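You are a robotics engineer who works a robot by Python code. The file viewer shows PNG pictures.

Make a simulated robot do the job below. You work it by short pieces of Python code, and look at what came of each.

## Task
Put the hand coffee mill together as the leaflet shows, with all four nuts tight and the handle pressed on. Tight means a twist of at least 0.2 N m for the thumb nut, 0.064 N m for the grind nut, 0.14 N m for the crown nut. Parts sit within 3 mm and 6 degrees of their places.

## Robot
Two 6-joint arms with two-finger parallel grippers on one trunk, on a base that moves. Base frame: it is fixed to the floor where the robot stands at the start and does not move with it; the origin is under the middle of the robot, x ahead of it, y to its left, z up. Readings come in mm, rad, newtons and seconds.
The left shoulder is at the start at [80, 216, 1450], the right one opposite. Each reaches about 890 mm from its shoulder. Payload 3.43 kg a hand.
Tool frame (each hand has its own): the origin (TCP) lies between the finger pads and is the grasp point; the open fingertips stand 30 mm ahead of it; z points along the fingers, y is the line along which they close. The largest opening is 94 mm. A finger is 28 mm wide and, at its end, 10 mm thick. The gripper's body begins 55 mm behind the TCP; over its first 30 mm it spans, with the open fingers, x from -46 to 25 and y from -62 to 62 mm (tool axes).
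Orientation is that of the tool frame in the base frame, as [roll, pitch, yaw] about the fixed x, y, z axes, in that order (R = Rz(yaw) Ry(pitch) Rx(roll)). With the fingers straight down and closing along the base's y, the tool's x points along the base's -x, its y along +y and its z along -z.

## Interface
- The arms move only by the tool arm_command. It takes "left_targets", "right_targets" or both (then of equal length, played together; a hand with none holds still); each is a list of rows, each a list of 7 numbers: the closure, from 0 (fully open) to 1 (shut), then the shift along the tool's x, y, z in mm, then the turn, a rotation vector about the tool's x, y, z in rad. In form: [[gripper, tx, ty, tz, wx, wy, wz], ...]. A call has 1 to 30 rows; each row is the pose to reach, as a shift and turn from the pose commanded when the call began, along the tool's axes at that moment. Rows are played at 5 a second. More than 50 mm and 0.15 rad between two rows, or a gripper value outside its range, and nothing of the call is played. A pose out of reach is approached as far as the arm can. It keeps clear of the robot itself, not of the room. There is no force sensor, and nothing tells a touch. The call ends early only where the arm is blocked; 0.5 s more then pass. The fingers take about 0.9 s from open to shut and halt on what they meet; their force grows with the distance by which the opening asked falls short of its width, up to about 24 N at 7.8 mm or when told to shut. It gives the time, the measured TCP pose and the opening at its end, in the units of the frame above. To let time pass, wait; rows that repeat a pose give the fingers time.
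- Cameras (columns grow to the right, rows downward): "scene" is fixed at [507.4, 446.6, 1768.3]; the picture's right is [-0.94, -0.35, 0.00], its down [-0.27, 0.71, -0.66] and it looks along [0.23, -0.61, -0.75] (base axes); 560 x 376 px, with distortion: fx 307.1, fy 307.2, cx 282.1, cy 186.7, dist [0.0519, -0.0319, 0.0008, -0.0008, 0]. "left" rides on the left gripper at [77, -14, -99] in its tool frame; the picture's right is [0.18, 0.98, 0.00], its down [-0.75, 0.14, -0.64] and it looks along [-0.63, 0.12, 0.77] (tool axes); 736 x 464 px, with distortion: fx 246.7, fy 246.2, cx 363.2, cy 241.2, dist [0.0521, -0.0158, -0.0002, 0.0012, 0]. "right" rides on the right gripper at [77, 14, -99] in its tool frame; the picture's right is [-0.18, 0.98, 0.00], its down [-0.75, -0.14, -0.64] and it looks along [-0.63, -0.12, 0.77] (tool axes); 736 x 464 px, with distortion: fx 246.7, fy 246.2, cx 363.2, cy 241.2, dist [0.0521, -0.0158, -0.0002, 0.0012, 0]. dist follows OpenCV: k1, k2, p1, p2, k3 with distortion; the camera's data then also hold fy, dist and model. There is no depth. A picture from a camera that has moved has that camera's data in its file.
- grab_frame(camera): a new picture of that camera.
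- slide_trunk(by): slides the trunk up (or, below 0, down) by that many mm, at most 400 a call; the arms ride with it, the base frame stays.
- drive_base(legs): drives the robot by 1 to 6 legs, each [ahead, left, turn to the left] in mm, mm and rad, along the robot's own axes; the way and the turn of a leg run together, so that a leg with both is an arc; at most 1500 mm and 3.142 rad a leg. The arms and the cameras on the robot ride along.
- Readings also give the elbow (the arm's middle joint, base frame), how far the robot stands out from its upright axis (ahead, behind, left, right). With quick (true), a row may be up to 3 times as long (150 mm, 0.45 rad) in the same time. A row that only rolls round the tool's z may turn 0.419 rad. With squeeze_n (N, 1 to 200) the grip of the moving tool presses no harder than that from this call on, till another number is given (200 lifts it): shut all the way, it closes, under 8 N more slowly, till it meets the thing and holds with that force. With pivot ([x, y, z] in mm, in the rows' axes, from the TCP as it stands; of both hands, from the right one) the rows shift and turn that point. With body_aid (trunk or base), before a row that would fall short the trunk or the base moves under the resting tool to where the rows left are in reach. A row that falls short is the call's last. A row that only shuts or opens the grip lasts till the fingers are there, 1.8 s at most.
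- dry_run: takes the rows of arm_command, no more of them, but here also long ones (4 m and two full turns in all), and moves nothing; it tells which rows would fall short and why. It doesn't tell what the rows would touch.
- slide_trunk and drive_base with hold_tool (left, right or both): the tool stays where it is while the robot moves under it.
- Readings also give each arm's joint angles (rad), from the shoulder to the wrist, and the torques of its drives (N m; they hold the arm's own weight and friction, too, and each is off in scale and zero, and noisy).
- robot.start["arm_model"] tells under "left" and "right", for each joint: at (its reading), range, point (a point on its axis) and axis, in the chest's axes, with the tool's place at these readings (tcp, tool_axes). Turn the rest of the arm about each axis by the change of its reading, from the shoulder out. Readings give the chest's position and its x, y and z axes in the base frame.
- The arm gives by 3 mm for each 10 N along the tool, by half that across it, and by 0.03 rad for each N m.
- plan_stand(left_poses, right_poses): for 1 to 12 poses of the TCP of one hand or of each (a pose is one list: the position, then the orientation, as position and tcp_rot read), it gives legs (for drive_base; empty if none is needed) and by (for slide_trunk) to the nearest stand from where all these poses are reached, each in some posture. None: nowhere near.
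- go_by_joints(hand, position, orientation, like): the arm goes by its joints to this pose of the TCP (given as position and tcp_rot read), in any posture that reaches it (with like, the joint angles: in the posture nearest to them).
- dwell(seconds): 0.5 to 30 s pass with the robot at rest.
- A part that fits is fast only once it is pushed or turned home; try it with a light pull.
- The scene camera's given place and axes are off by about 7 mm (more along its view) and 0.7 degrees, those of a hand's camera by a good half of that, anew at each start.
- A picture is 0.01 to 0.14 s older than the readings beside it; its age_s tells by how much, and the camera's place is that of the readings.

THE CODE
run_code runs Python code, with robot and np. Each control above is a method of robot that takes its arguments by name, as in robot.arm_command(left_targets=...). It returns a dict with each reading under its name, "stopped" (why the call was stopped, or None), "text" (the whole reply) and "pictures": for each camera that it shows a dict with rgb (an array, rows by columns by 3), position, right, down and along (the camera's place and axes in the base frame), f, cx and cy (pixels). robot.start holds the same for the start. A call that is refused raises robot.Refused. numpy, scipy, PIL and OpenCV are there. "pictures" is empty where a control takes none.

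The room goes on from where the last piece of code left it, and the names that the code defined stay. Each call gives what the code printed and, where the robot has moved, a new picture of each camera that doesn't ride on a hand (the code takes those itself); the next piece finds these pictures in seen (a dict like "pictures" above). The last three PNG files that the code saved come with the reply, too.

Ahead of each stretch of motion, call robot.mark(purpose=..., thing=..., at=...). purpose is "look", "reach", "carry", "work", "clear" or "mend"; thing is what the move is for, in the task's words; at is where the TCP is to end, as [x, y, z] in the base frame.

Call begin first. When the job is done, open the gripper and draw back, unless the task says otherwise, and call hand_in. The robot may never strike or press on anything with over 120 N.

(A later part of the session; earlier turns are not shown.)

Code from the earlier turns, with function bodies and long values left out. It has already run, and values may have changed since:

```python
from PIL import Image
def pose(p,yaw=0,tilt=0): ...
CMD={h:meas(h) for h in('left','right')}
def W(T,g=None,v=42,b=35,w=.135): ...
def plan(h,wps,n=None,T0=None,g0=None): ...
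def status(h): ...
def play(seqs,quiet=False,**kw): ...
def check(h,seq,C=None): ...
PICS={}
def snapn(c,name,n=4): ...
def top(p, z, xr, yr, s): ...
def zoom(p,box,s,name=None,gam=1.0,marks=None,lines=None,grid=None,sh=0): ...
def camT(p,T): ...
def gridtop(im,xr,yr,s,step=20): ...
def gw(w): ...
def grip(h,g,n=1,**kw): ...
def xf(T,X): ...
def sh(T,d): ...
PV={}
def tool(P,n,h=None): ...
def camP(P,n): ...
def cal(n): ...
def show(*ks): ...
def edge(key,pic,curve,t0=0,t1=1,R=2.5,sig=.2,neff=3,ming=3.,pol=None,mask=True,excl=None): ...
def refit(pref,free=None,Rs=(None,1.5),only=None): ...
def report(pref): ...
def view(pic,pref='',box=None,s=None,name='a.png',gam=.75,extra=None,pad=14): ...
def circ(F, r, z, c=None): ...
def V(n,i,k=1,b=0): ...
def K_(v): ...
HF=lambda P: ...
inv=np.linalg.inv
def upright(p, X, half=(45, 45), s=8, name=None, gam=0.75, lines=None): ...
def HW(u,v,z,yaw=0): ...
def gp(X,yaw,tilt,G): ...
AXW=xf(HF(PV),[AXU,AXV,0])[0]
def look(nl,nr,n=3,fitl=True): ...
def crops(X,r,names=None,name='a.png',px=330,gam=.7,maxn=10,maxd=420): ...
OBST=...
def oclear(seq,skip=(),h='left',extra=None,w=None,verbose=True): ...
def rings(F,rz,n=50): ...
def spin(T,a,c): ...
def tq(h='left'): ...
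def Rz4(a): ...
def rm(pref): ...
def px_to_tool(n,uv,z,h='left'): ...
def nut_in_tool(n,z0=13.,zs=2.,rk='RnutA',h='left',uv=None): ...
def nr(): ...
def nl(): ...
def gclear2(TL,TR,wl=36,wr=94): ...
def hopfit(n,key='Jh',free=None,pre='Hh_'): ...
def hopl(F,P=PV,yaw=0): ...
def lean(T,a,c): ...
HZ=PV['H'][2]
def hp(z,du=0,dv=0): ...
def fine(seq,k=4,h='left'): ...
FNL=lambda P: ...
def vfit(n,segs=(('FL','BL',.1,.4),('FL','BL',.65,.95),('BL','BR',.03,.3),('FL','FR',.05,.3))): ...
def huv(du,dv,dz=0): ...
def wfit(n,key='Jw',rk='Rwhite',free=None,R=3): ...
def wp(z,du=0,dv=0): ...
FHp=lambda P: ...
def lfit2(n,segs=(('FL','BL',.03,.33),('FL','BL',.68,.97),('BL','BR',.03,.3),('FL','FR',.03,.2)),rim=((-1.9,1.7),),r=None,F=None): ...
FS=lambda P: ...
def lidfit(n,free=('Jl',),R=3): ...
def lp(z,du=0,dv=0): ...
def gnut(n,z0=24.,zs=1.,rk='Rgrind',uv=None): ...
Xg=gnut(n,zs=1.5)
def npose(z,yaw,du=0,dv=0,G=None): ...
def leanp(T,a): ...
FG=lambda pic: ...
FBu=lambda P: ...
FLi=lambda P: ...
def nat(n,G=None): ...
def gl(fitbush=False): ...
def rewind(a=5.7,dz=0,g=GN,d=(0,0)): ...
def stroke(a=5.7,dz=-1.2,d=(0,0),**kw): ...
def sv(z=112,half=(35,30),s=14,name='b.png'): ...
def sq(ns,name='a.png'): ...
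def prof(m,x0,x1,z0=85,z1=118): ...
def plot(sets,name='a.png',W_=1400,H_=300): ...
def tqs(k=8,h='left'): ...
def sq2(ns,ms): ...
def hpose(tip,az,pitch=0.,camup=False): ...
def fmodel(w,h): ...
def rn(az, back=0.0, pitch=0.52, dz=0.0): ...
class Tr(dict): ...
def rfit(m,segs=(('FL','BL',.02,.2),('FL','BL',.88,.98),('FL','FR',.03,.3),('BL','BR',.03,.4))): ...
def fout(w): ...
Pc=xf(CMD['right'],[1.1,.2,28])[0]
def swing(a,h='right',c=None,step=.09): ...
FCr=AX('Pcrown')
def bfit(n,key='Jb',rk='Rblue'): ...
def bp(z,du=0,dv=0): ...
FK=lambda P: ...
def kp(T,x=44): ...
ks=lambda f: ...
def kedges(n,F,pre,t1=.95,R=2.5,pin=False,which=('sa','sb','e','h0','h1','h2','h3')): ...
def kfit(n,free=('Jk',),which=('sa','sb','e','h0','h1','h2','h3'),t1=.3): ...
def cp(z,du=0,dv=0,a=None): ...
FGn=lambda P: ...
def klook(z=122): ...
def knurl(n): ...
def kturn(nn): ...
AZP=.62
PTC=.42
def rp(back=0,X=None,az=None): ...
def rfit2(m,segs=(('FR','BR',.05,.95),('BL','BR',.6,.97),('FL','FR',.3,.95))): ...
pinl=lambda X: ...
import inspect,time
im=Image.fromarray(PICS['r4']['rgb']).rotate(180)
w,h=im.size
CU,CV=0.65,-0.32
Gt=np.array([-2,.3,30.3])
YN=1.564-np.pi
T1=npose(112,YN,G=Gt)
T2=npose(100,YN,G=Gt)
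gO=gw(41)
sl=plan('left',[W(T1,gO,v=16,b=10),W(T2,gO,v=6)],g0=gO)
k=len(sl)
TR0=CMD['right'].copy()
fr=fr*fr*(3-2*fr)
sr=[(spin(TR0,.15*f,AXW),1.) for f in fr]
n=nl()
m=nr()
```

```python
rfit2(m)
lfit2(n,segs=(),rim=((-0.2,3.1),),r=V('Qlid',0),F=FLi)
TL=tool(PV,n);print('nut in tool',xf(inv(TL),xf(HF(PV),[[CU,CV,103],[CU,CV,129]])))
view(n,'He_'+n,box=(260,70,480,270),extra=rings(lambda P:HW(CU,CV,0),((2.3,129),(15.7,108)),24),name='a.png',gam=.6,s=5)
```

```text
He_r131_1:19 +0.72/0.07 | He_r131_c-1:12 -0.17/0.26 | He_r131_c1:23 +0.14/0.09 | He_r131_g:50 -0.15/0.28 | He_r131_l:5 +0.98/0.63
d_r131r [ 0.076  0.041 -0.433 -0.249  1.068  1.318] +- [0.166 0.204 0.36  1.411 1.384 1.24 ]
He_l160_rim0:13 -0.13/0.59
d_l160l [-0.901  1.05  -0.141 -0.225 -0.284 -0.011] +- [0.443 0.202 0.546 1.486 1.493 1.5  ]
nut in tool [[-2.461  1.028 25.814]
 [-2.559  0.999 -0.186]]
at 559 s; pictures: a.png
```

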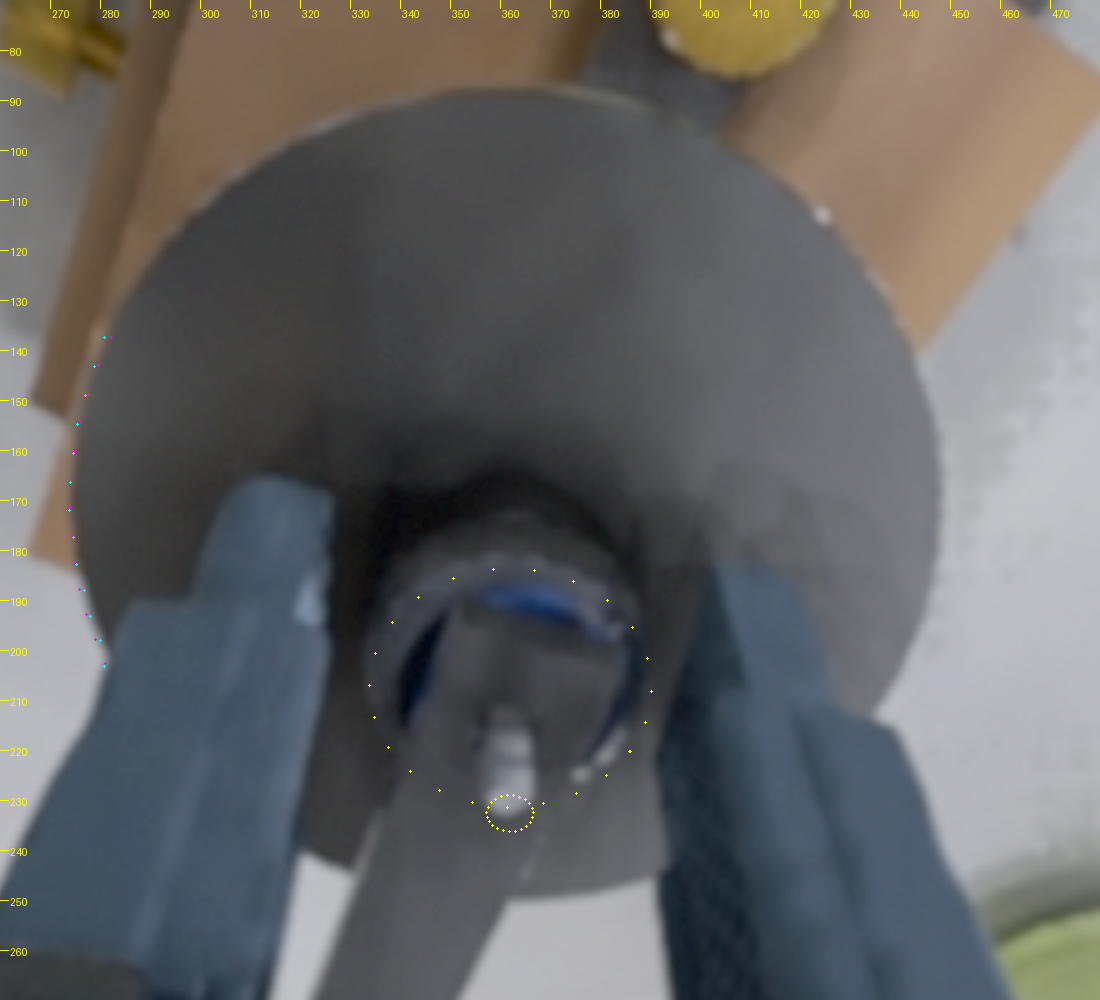

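```python
rm('He_'+n)
for i,(t0,t1) in enumerate(((-.5,.6),(.6,1.6),(1.6,2.6),(2.6,3.7))): edge(f'He_{n}_rim{i}',n,circ(FLi,V('Qlid',0),K_(0)),t0,t1,R=4,neff=4,mask=False)
refit('He_'+n+'_',free=['d_'+n+'l'],Rs=(None,3,2,1.5));report('He_'+n);show('d_'+n+'l')
TL=tool(PV,n);print('nut in tool',xf(inv(TL),xf(HF(PV),[[CU,CV,103],[CU,CV,129]])))
print(px_to_tool(n,(361.5,229.3),0.))
view(n,'He_'+n,box=(260,70,480,270),extra=rings(lambda P:HW(CU,CV,0),((2.3,129),(15.7,108)),24),name='a.png',gam=.6,s=5)
```

```text
He_l160_rim0:45 +0.04/0.47 | He_l160_rim1:50 -0.06/0.20 | He_l160_rim2:14 +0.02/0.18 | He_l160_rim3:29 +0.12/0.38
d_l160l [-1.749  1.247 -1.412 -0.771 -0.988 -0.004] +- [0.088 0.105 0.197 1.432 1.458 1.5  ]
nut in tool [[-1.593  0.817 27.086]
 [-1.711  0.802  1.087]]
[-0.628  0.373  0.   ]
at 559 s; pictures: a.png
```

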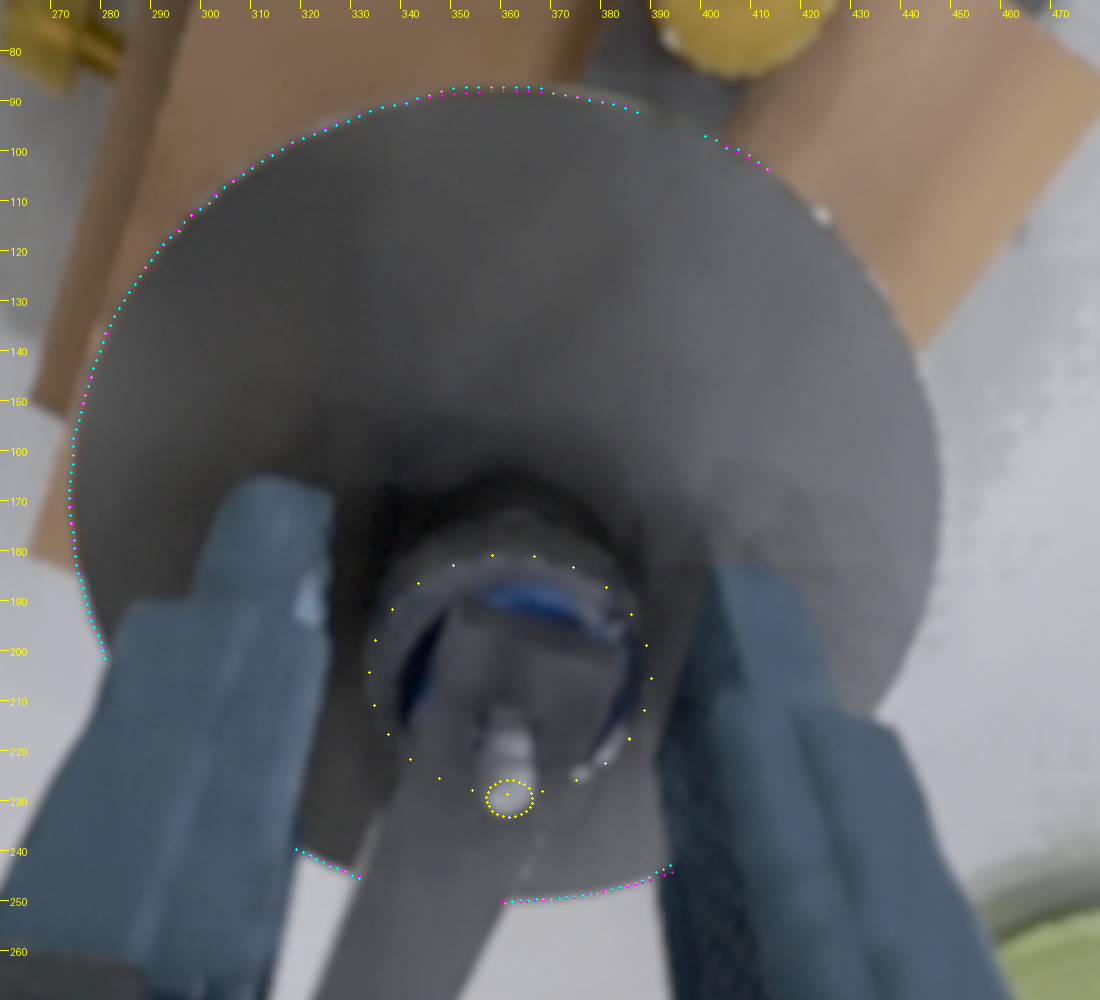

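```python
robot.mark(purpose='work',thing='grind nut (tighten against the held crank)',at=list(map(float,CMD['left'][:3,3])))
grip('left',1.,squeeze_n=200)
r=[robot.grab_frame(camera='left') for i in range(6)]
print([k for k in r[0].keys()][:30])
print([x.get('left_joint torques',[None])[-1] for x in r],[x.get('time') for x in r])
```

```text
t 559.5 left p=[ 754.3 -448.9 1065. ] dp=[-1.112  0.577 -0.195] dr=[-3.994  0.632 -6.001] w=29.0 q=[-0.344  0.667  0.     1.166  0.002 -1.831 -0.904] chest z 1485.4
['stopped', 'text', 'taken', 'pictures']
[None, None, None, None, None, None] [None, None, None, None, None, None]
at 560 s; pictures: scene
```

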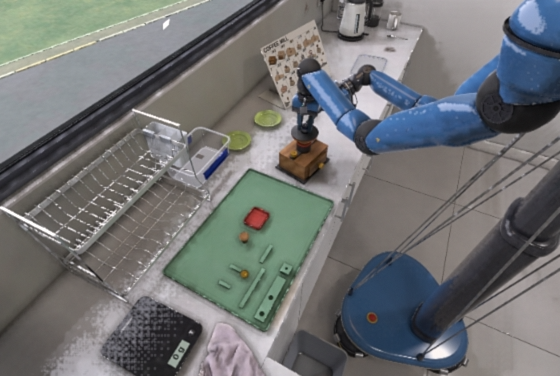

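```python
TN0=CMD['left'].copy()
play({'left':[(TN0@Rz4(a),1.) for a in (.05,.14,.23,.30)]})
L=tqs(8)
print(status('right'),tq('right'))
n=nl();m=nr();look(n,m,4);print(n,m)
zoom(PICS[n],(300,150,430,290),8,'a.png',.6)
upright(cal(m),[AXW[0],AXW[1],HZ+108],(45,30),14,'b.png')
```

```text
t 560.6 left p=[ 754.5 -449.2 1065. ] dp=[-0.912  0.277 -0.195] dr=[-2.689 -1.869  1.003] w=29.0 q=[-0.344  0.667  0.     1.166  0.    -1.827 -1.196] chest z 1485.4
q7 [-0.16 -0.11 -0.19 -0.19 -0.14 -0.19 -0.15 -0.12] mean -0.156 +- 0.011
right p=[ 725.4 -546.3 1081.6] dp=[-2.069 -1.213  0.224] dr=[ 1.389  2.438 -3.389] w=6.8 q=[ 0.065  0.29   0.     1.449  1.066 -1.285 -1.237] [-1.23 16.22 -0.24  7.71  1.46  0.38 -0.02]
l161 r132
at 565 s; pictures: scene, a.png, b.png
```

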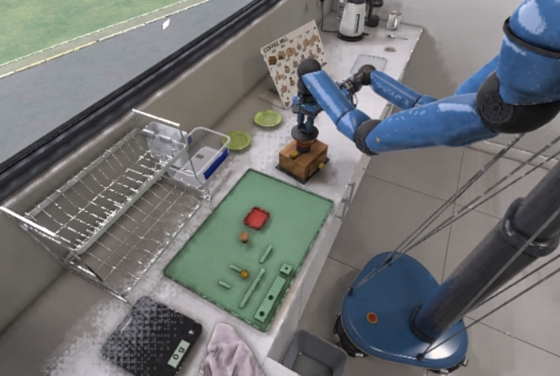

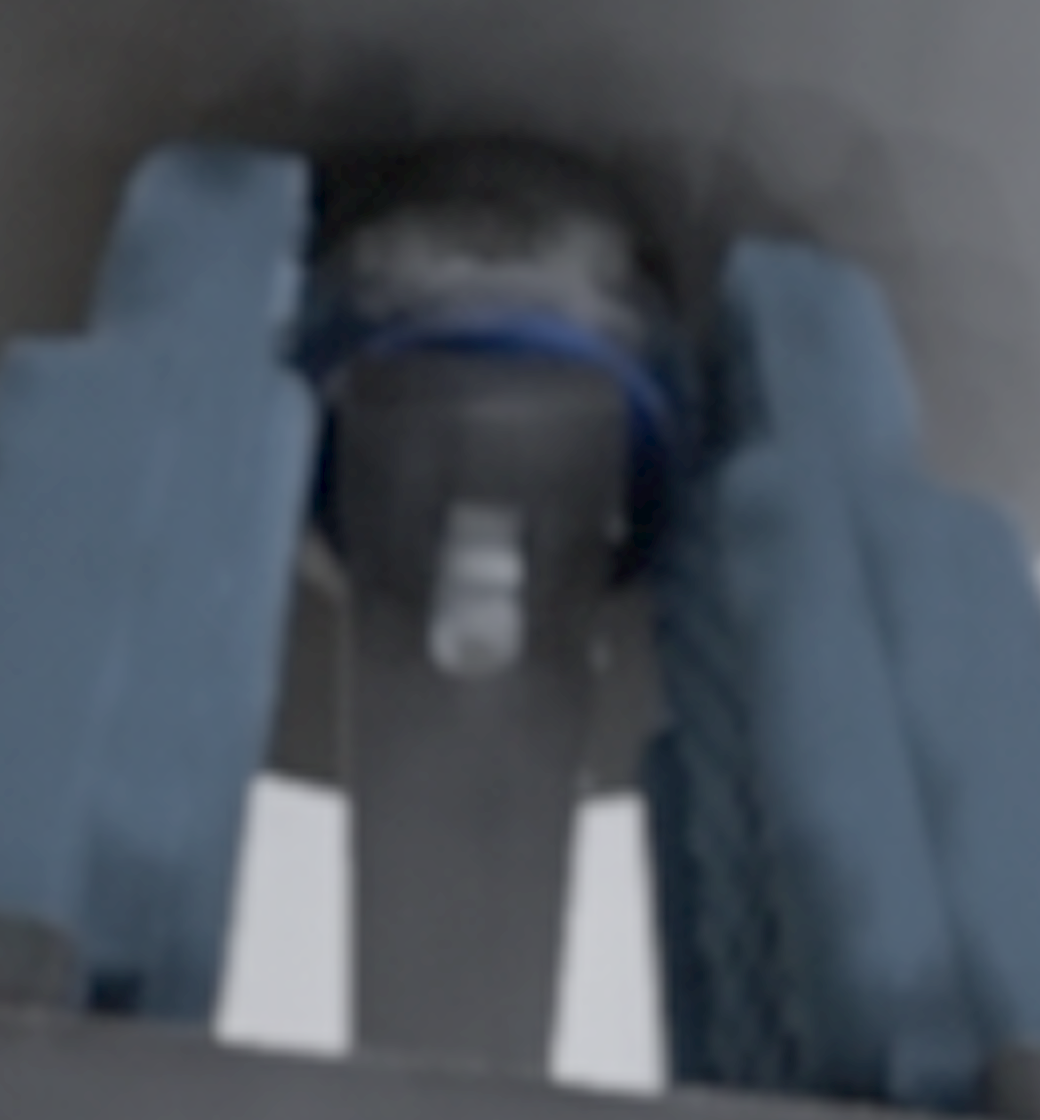

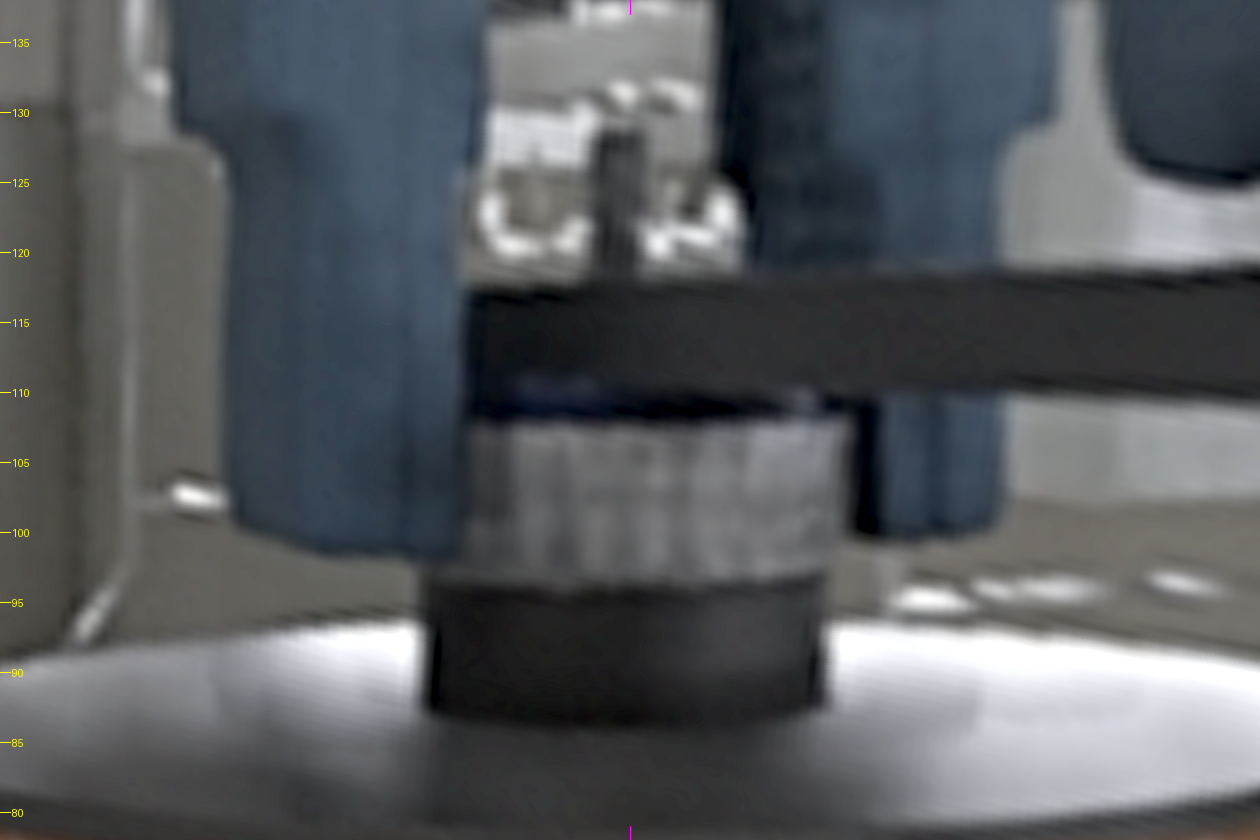

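```python
play({'left':[(TN0@Rz4(a),1.) for a in (.35,.44,.50)]})
L=tqs(8)
print(status('right'),tq('right'))
n=nl();m=nr();look(n,m,4);print(n,m)
zoom(PICS[n],(300,150,430,290),8,'a.png',.6)
upright(cal(m),[AXW[0],AXW[1],HZ+108],(45,30),14,'b.png')
```

```text
t 565.8 left p=[ 756.1 -449.9 1064.8] dp=[ 0.688 -0.423 -0.395] dr=[ 0.492 -3.237  0.997] w=29.0 q=[-0.344  0.67   0.     1.157 -0.002 -1.827 -1.396] chest z 1485.4
q7 [-0.19 -0.13 -0.18 -0.21 -0.23 -0.19 -0.2  -0.19] mean -0.19 +- 0.01
right p=[ 725.3 -546.3 1081.7] dp=[-2.169 -1.213  0.324] dr=[-0.383  4.892 -4.48 ] w=6.8 q=[ 0.065  0.29   0.     1.45   1.066 -1.283 -1.237] [-1.6  16.32 -0.2   7.64  1.56  0.32 -0.04]
l162 r133
at 570 s; pictures: scene, a.png, b.png
```

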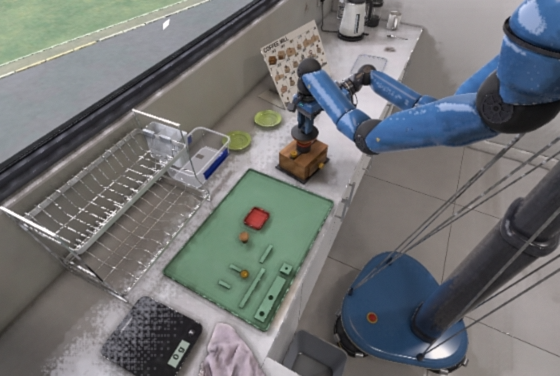

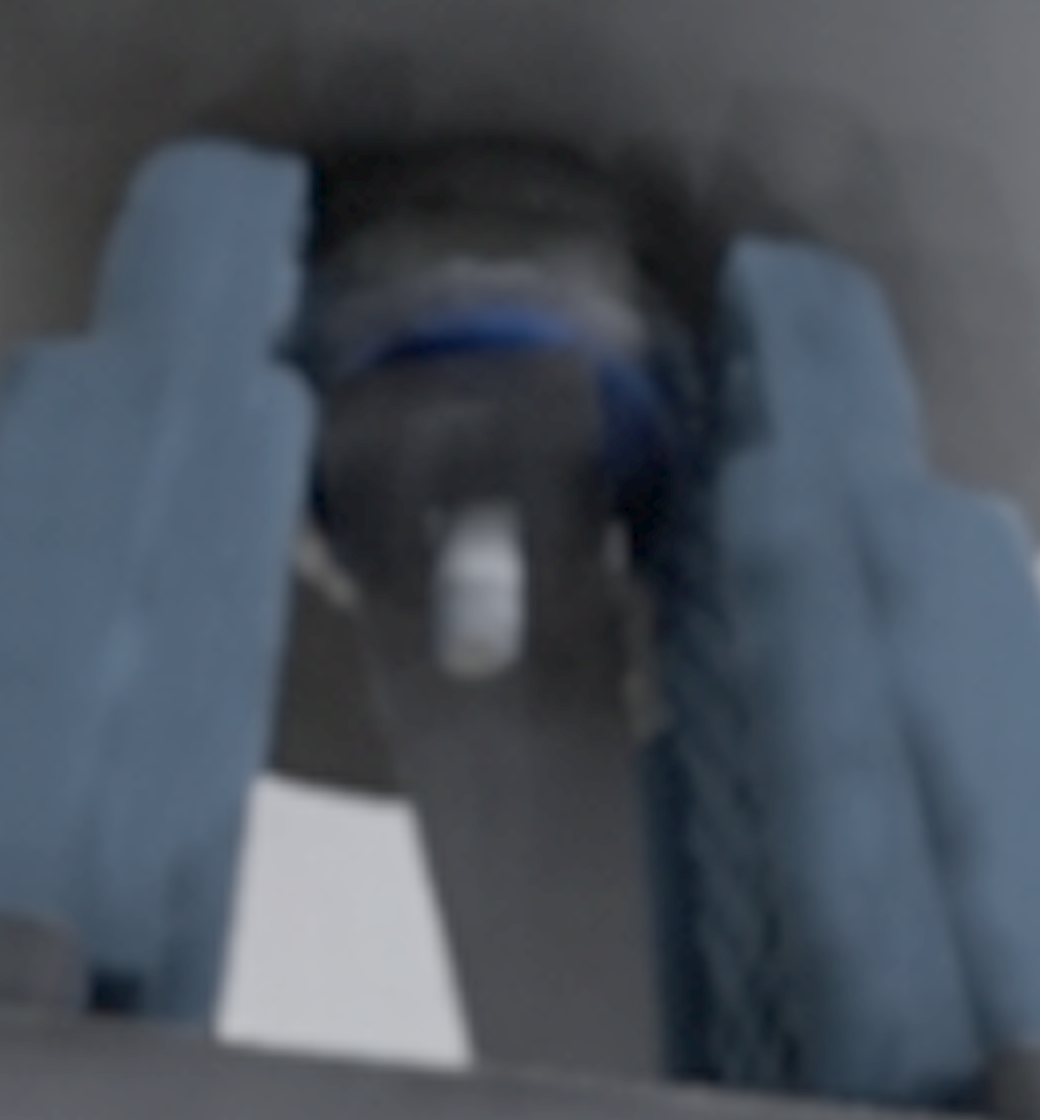

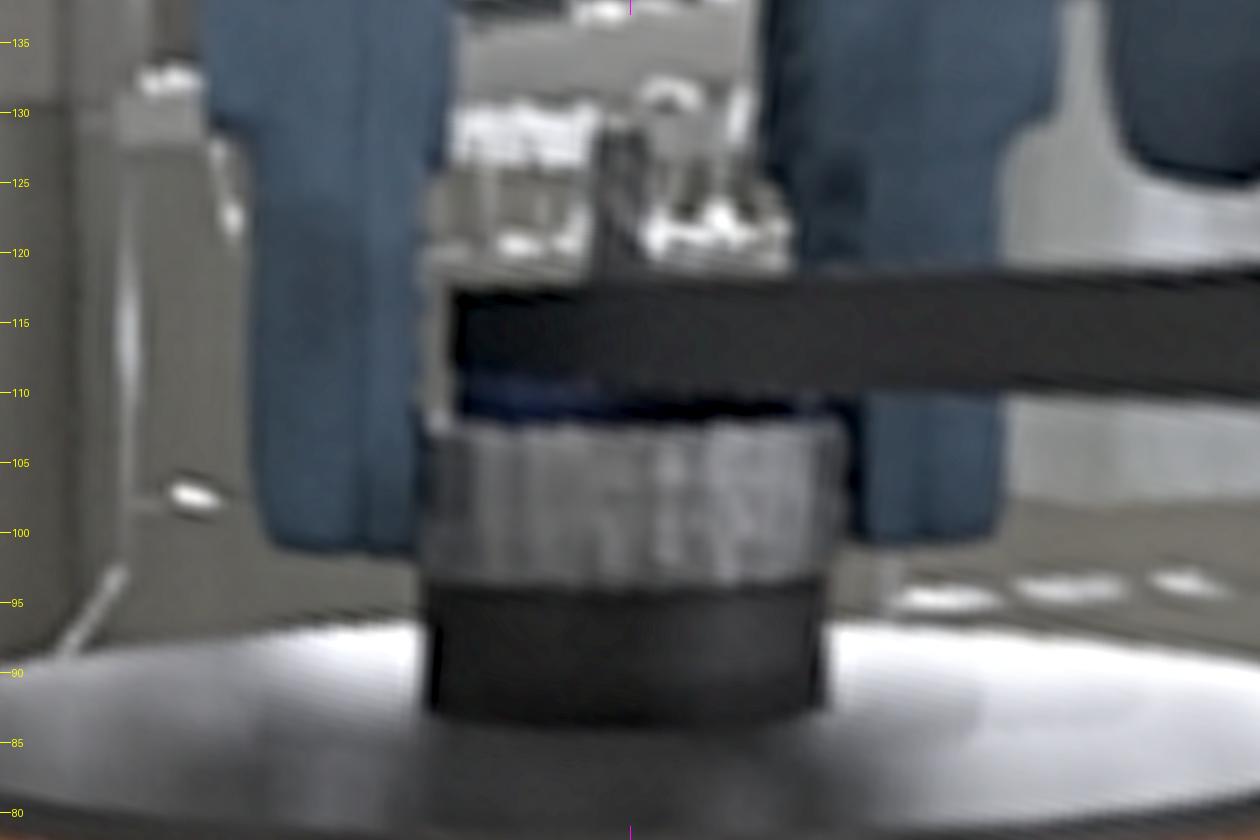

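```python
g38=gw(38)
grip('left',g38,quiet=True)
play({'left':[(TN0@Rz4(a),g38) for a in (.38,.12,0.)]})
grip('left',1.)
play({'left':[(TN0@Rz4(a),1.) for a in (.06,.16,.26,.32)]})
L=tqs(8)
print(status('right'),tq('right'))
n=nl();m=nr();look(n,m,4);print(n,m)
zoom(PICS[n],(300,150,430,290),8,'a.png',.6)
upright(cal(m),[AXW[0],AXW[1],HZ+108],(45,30),14,'b.png')
```

```text
t 571.7 left p=[ 754.9 -450.7 1063.6] dp=[-0.512 -1.223 -1.595] dr=[-1.998  0.418  3.   ] w=38.1 q=[-0.346  0.668  0.     1.161  0.002 -1.829 -0.894] chest z 1485.4
t 572.4 left p=[ 755.2 -450.9 1063.1] dp=[-0.212 -1.423 -2.095] dr=[-3.006 -0.563 -5.999] w=31.4 q=[-0.344  0.67   0.     1.155  0.002 -1.826 -0.902] chest z 1485.4
t 573.5 left p=[ 755.6 -448.3 1063.9] dp=[ 0.188  1.177 -1.295] dr=[-9.669  2.62   6.003] w=31.4 q=[-0.34   0.668  0.     1.161  0.009 -1.826 -1.213] chest z 1485.7
q7 [-0.19 -0.23 -0.18 -0.27 -0.24 -0.26 -0.25 -0.27] mean -0.236 +- 0.011
right p=[ 726.3 -545.  1081.3] dp=[-1.169  0.087 -0.076] dr=[5.321 4.813 3.657] w=6.9 q=[ 0.063  0.291  0.     1.445  1.07  -1.283 -1.239] [ 0.79 16.94 -0.2   7.84  0.95  0.89 -0.08]
l163 r134
at 578 s; pictures: scene, a.png, b.png
```

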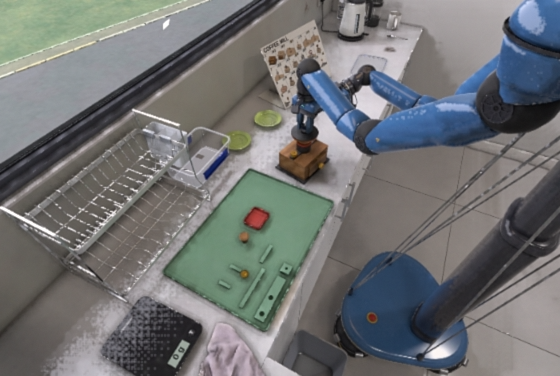

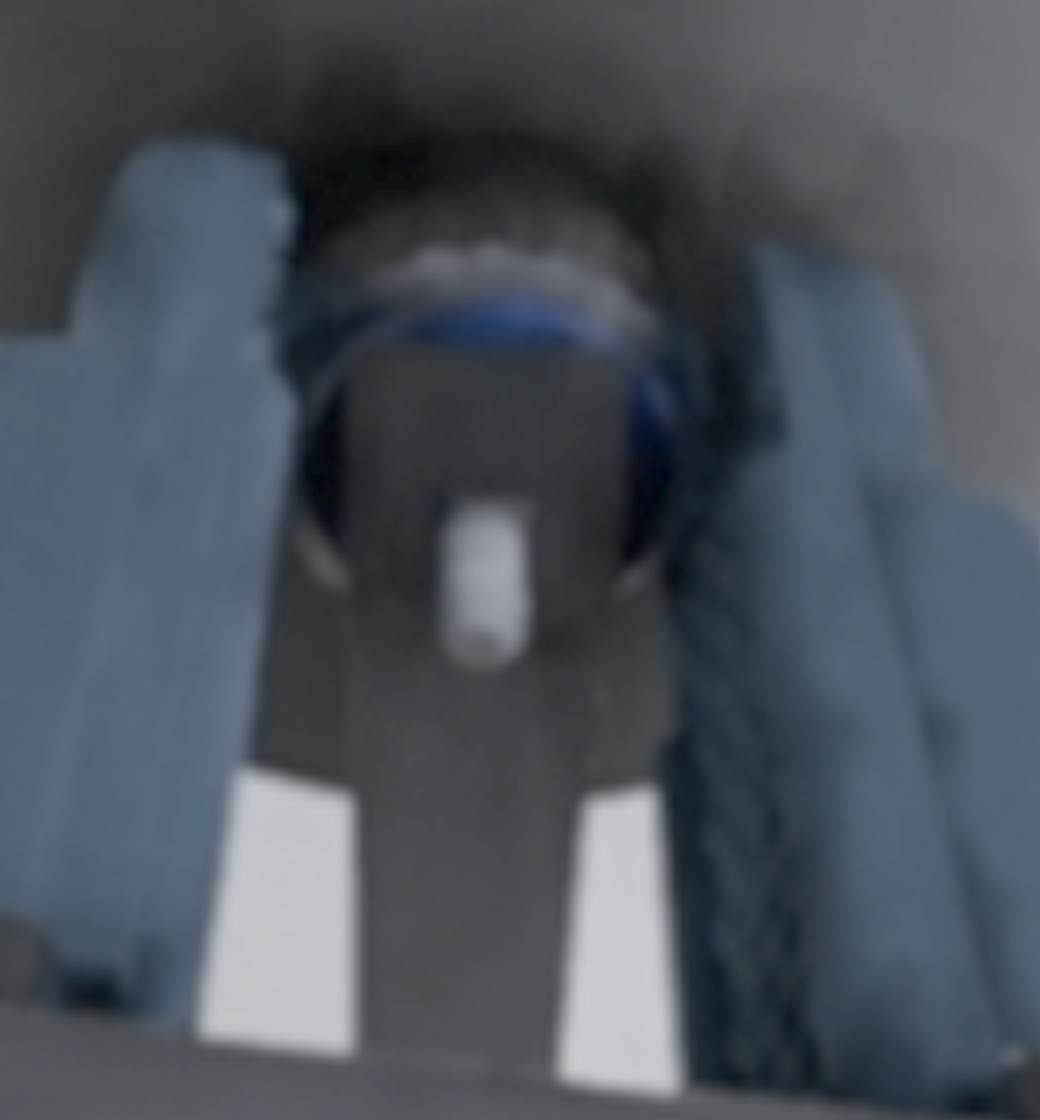

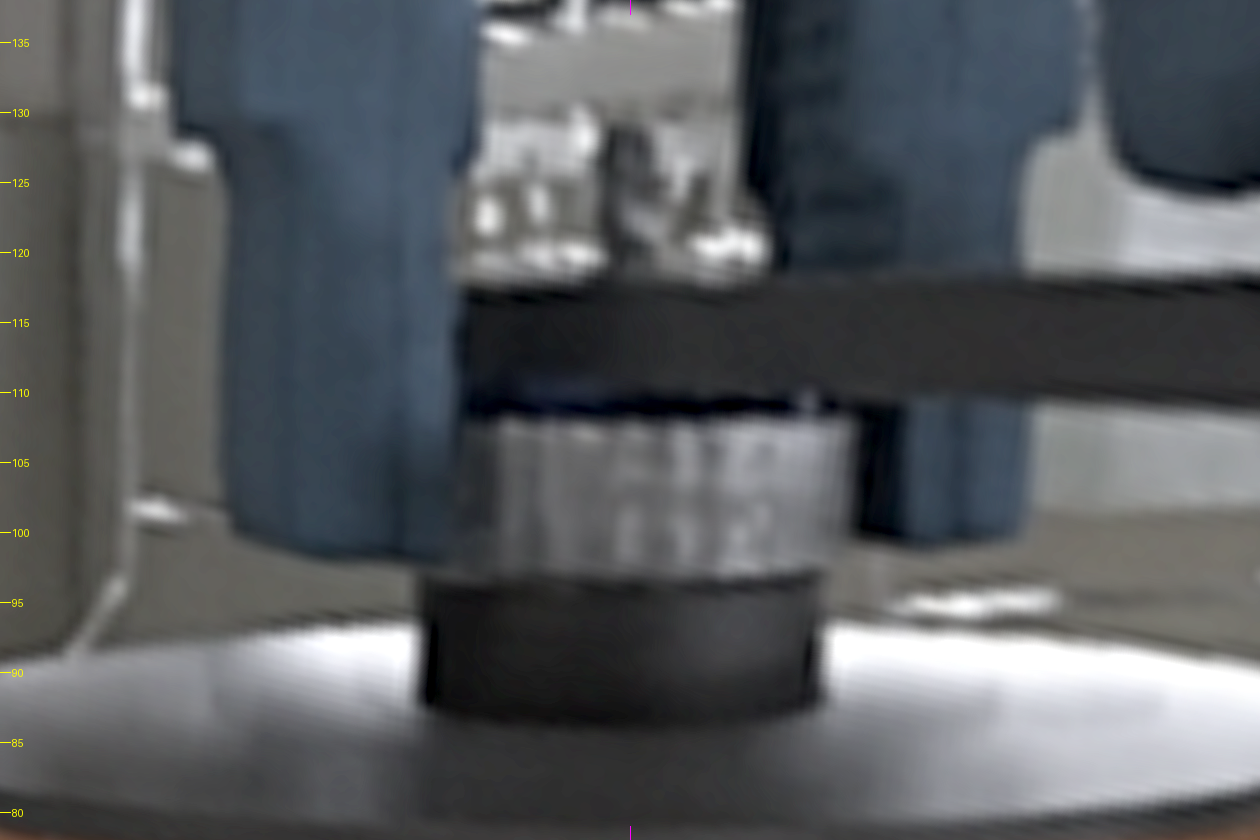

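```python
print([ (k,globals()[k]) for k in ['ZM','MZ','ZMAT','MATZ','ZC','CZ'] if k in globals()])
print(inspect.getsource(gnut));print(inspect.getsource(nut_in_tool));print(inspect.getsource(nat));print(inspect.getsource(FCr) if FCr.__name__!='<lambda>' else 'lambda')
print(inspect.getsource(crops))
X=PV['Pcrown']
L=[]
for k,p in PICS.items():
    try:
        c=cal(k) if k[0] in 'lr' else None
    except Exception as e: continue
    if c is None: continue
    d=X-np.array(c['position']);a=d@np.array(c['along'])/np.linalg.norm(d)
    if np.linalg.norm(d)<330 and a>.6: L.append((k,round(np.linalg.norm(d)),round(float(np.arcsin(-d[2]/np.linalg.norm(d))),2),round(float(np.arctan2(d[1],d[0])),2)))
print(L)
```

```text
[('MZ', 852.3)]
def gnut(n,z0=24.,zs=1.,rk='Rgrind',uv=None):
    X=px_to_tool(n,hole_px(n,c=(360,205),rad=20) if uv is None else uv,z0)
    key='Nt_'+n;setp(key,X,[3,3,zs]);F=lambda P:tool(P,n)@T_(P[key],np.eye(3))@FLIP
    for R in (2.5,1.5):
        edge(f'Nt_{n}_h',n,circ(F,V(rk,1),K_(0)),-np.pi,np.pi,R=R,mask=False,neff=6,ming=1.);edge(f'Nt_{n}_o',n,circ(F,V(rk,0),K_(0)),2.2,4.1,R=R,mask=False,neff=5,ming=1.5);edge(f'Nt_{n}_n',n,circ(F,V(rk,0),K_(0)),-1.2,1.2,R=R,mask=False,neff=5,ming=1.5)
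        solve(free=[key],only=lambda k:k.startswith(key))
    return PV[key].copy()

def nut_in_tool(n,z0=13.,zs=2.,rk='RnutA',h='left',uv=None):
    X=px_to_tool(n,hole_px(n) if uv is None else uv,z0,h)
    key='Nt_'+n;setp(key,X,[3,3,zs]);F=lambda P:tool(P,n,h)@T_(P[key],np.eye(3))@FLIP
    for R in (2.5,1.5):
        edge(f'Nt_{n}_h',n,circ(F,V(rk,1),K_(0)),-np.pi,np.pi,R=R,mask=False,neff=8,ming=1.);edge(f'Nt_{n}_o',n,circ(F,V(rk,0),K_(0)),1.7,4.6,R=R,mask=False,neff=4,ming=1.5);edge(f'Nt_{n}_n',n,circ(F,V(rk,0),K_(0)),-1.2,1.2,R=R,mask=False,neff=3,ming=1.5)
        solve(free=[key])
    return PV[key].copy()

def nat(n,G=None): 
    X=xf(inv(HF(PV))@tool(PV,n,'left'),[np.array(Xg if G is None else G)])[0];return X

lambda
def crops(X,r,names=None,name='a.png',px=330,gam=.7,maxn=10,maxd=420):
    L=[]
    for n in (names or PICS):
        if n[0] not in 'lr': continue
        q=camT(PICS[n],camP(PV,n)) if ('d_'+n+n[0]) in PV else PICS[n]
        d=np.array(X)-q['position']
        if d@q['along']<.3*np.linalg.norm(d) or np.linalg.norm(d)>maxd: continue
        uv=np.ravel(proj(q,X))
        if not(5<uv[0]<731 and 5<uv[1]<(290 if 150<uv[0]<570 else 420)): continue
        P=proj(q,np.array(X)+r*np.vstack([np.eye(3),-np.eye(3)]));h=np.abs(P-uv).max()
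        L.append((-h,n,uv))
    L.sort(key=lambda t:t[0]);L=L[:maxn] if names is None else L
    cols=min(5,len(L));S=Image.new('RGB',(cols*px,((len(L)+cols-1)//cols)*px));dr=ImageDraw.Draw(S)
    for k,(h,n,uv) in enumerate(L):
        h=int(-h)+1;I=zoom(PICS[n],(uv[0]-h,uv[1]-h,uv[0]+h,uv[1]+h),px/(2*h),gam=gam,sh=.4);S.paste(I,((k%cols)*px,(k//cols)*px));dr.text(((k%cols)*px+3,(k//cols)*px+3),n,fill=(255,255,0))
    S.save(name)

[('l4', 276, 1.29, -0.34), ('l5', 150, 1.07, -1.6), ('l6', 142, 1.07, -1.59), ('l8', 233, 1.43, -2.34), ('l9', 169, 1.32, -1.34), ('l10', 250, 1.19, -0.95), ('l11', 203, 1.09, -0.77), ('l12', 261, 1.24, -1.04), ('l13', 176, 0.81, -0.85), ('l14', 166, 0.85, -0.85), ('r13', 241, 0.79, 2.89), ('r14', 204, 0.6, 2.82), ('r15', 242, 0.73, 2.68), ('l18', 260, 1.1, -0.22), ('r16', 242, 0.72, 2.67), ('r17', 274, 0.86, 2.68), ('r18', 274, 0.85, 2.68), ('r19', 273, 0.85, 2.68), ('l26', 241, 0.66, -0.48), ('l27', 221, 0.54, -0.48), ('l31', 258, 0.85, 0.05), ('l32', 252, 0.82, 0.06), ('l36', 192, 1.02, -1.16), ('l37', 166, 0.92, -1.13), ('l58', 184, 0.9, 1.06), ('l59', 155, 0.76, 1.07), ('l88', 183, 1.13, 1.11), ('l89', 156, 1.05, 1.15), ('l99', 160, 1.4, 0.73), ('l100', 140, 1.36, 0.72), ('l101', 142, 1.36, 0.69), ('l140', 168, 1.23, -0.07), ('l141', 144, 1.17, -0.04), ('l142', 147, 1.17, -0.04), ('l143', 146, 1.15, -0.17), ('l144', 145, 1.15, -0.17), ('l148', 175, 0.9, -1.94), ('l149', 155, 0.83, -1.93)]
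at 578 s; pictures: none, as the robot has not moved
```

```python
crops(X+[0,0,-9],24,names=['l27','r14','l59','l13','l149','l148','l141','l143','l100','l89'],px=300)
I=Image.new('RGB',(1440,480))
for i,k in enumerate(['l27','l59','l149']):
    I.paste(upright(cal(k),X+[0,0,-9],(20,20),12),(480*i,0))
I.save('b.png')
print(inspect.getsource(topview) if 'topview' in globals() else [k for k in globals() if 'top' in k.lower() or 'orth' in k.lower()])
```

```text
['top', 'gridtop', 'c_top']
at 578 s; pictures: a.png, b.png
```

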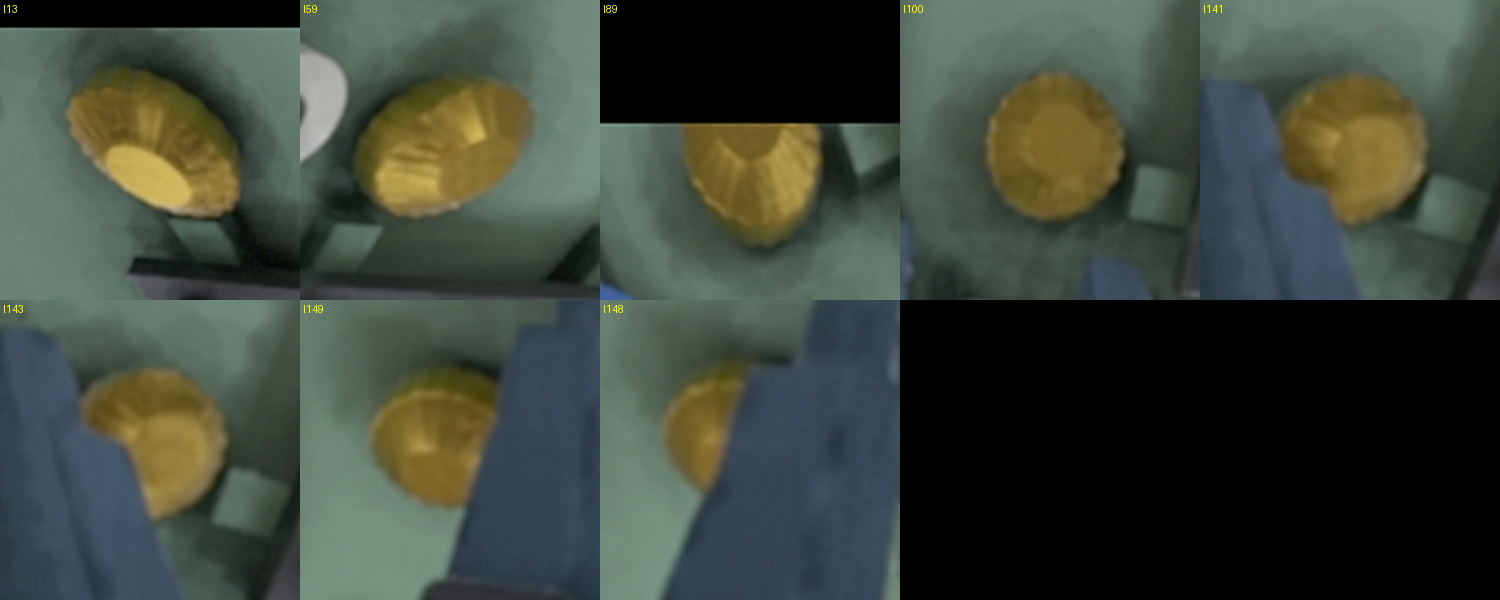

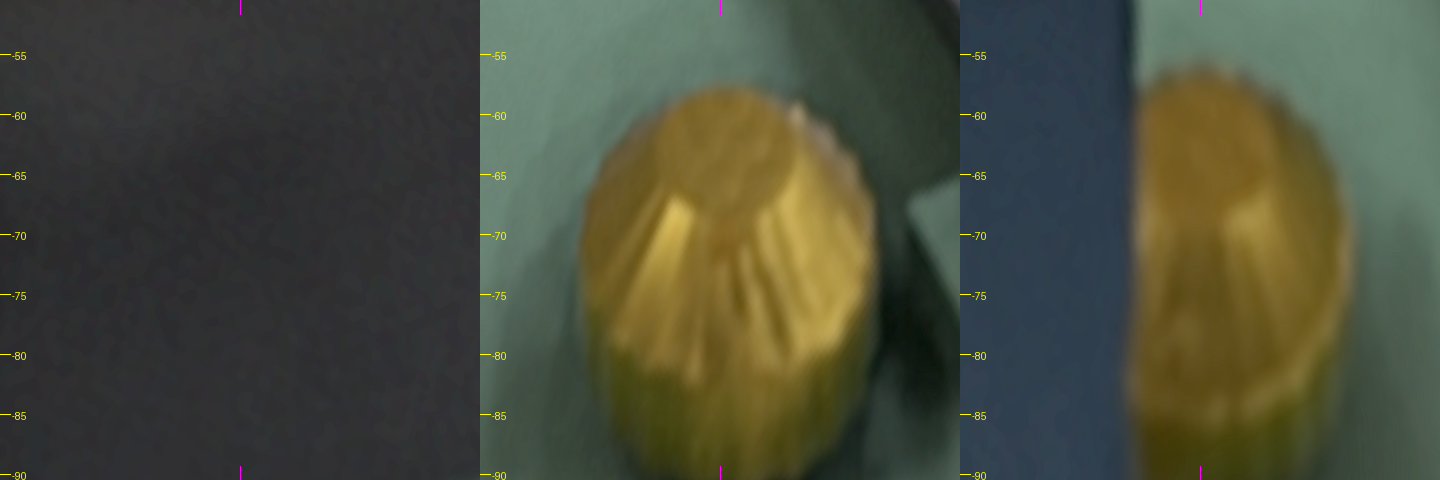

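```python
sn=snapn('scene','s16',6)
```

```text
at 578 s; pictures: none, as the robot has not moved
```

```python
xr=(730,850);yr=(30,150);s=4
I=Image.new('RGB',(1440,960))
for i,k in enumerate(['l100','l143','l89','l59','l148']):
    im=top(cal(k),865.5,xr,yr,s);im=(255*(im/255.)**.7).astype(np.uint8);I.paste(Image.fromarray(gridtop(im,xr,yr,s,10)),(480*(i%3),480*(i//3)))
q=camT(PICS['s16'],camP(PV,'s16'));im=top(q,865.5,xr,yr,s);I.paste(Image.fromarray(gridtop(im,xr,yr,s,10)),(960,480))
I.save('a.png')
```

```text
at 578 s; pictures: a.png
```

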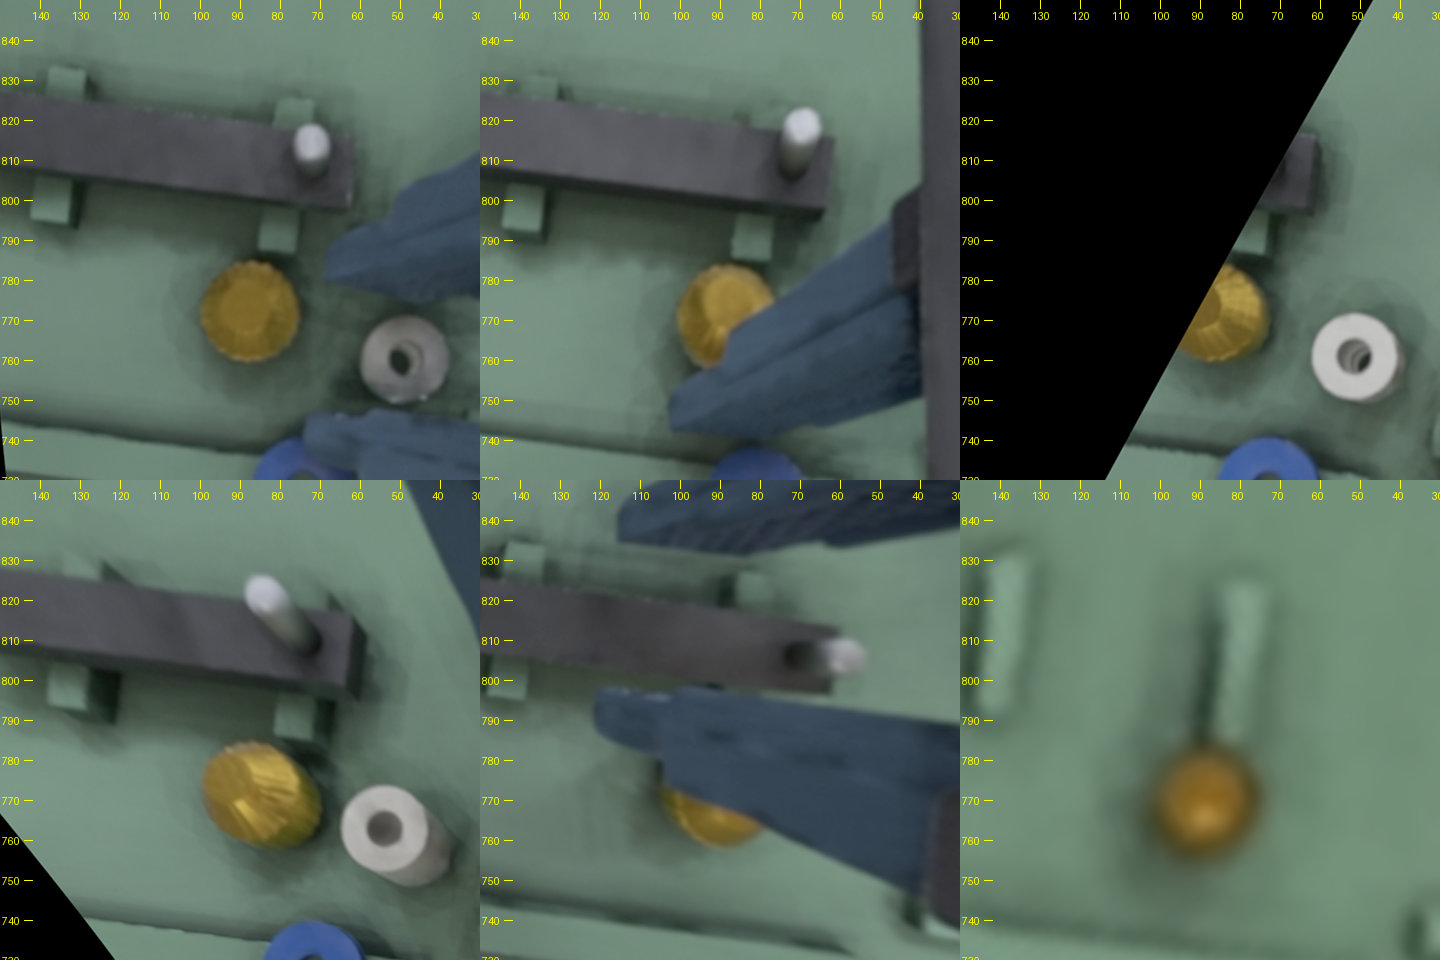

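```python
OBST['crank']=(AXW[0],AXW[1],13.8,HZ+117)
OBST['rail1']=(790,80,6,863)
Xc=PV['Pcrown'].copy();YC=-.45
Th=gp([Xc[0],Xc[1],884],YC,0,Gt)
T1=sh(CMD['left'],[0,0,42])
wps=[W(T1,g38,v=22,b=12),W(pose([790,-330,1100],-1.55),g38,b=60),W(sh(Th,[3,-25,75]),g38,b=50),W(Th,g38,v=26)]
s=plan('left',wps,g0=g38);print(len(s),check('left',s));oclear(fine(s),skip=('mnut','mbush','crank','shaft'),w=38)
print(min(gclear2(a[0],CMD['right'],38,7) for a in s))
robot.mark(purpose='clear',thing='grind nut',at=list(map(float,T1[:3,3])))
grip('left',g38,quiet=True)
robot.mark(purpose='reach',thing='crown nut',at=list(map(float,gp([Xc[0],Xc[1],860],YC,0,Gt)[:3,3])))
play({'left':s})
n=nl();m=nr();look(n,m,4);print(n,m,tq())
view(n,'none',box=(300,130,430,250),extra=rings(FCr,((12.2,-6.7),(6,0)),24),name='a.png',gam=.7,s=8)
upright(cal(m),[AXW[0],AXW[1],HZ+108],(45,30),14,'b.png')
```

```text
19 (np.float64(1.3976372675015756), 6, array([ 0.707,  0.405,  0.   ,  1.131,  0.   , -1.536, -0.821]))
76 rows {'crowntop': (13.8, 75), 'mhop': (15.9, 0), 'crown': (17.5, 75)}
51.25369361425131
t 582.6 left p=[770.7  88.  909.4] dp=[ 0.964 -0.063 -4.9  ] dr=[-2.769  0.234 -4.594] w=38.1 q=[ 0.707  0.407  0.     1.119  0.002 -1.525 -0.826] chest z 1485.7
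l164 r135 [ 1.71 14.22 -0.53  8.37  0.05  0.12 -0.06]
at 583 s; pictures: scene, a.png, b.png
```

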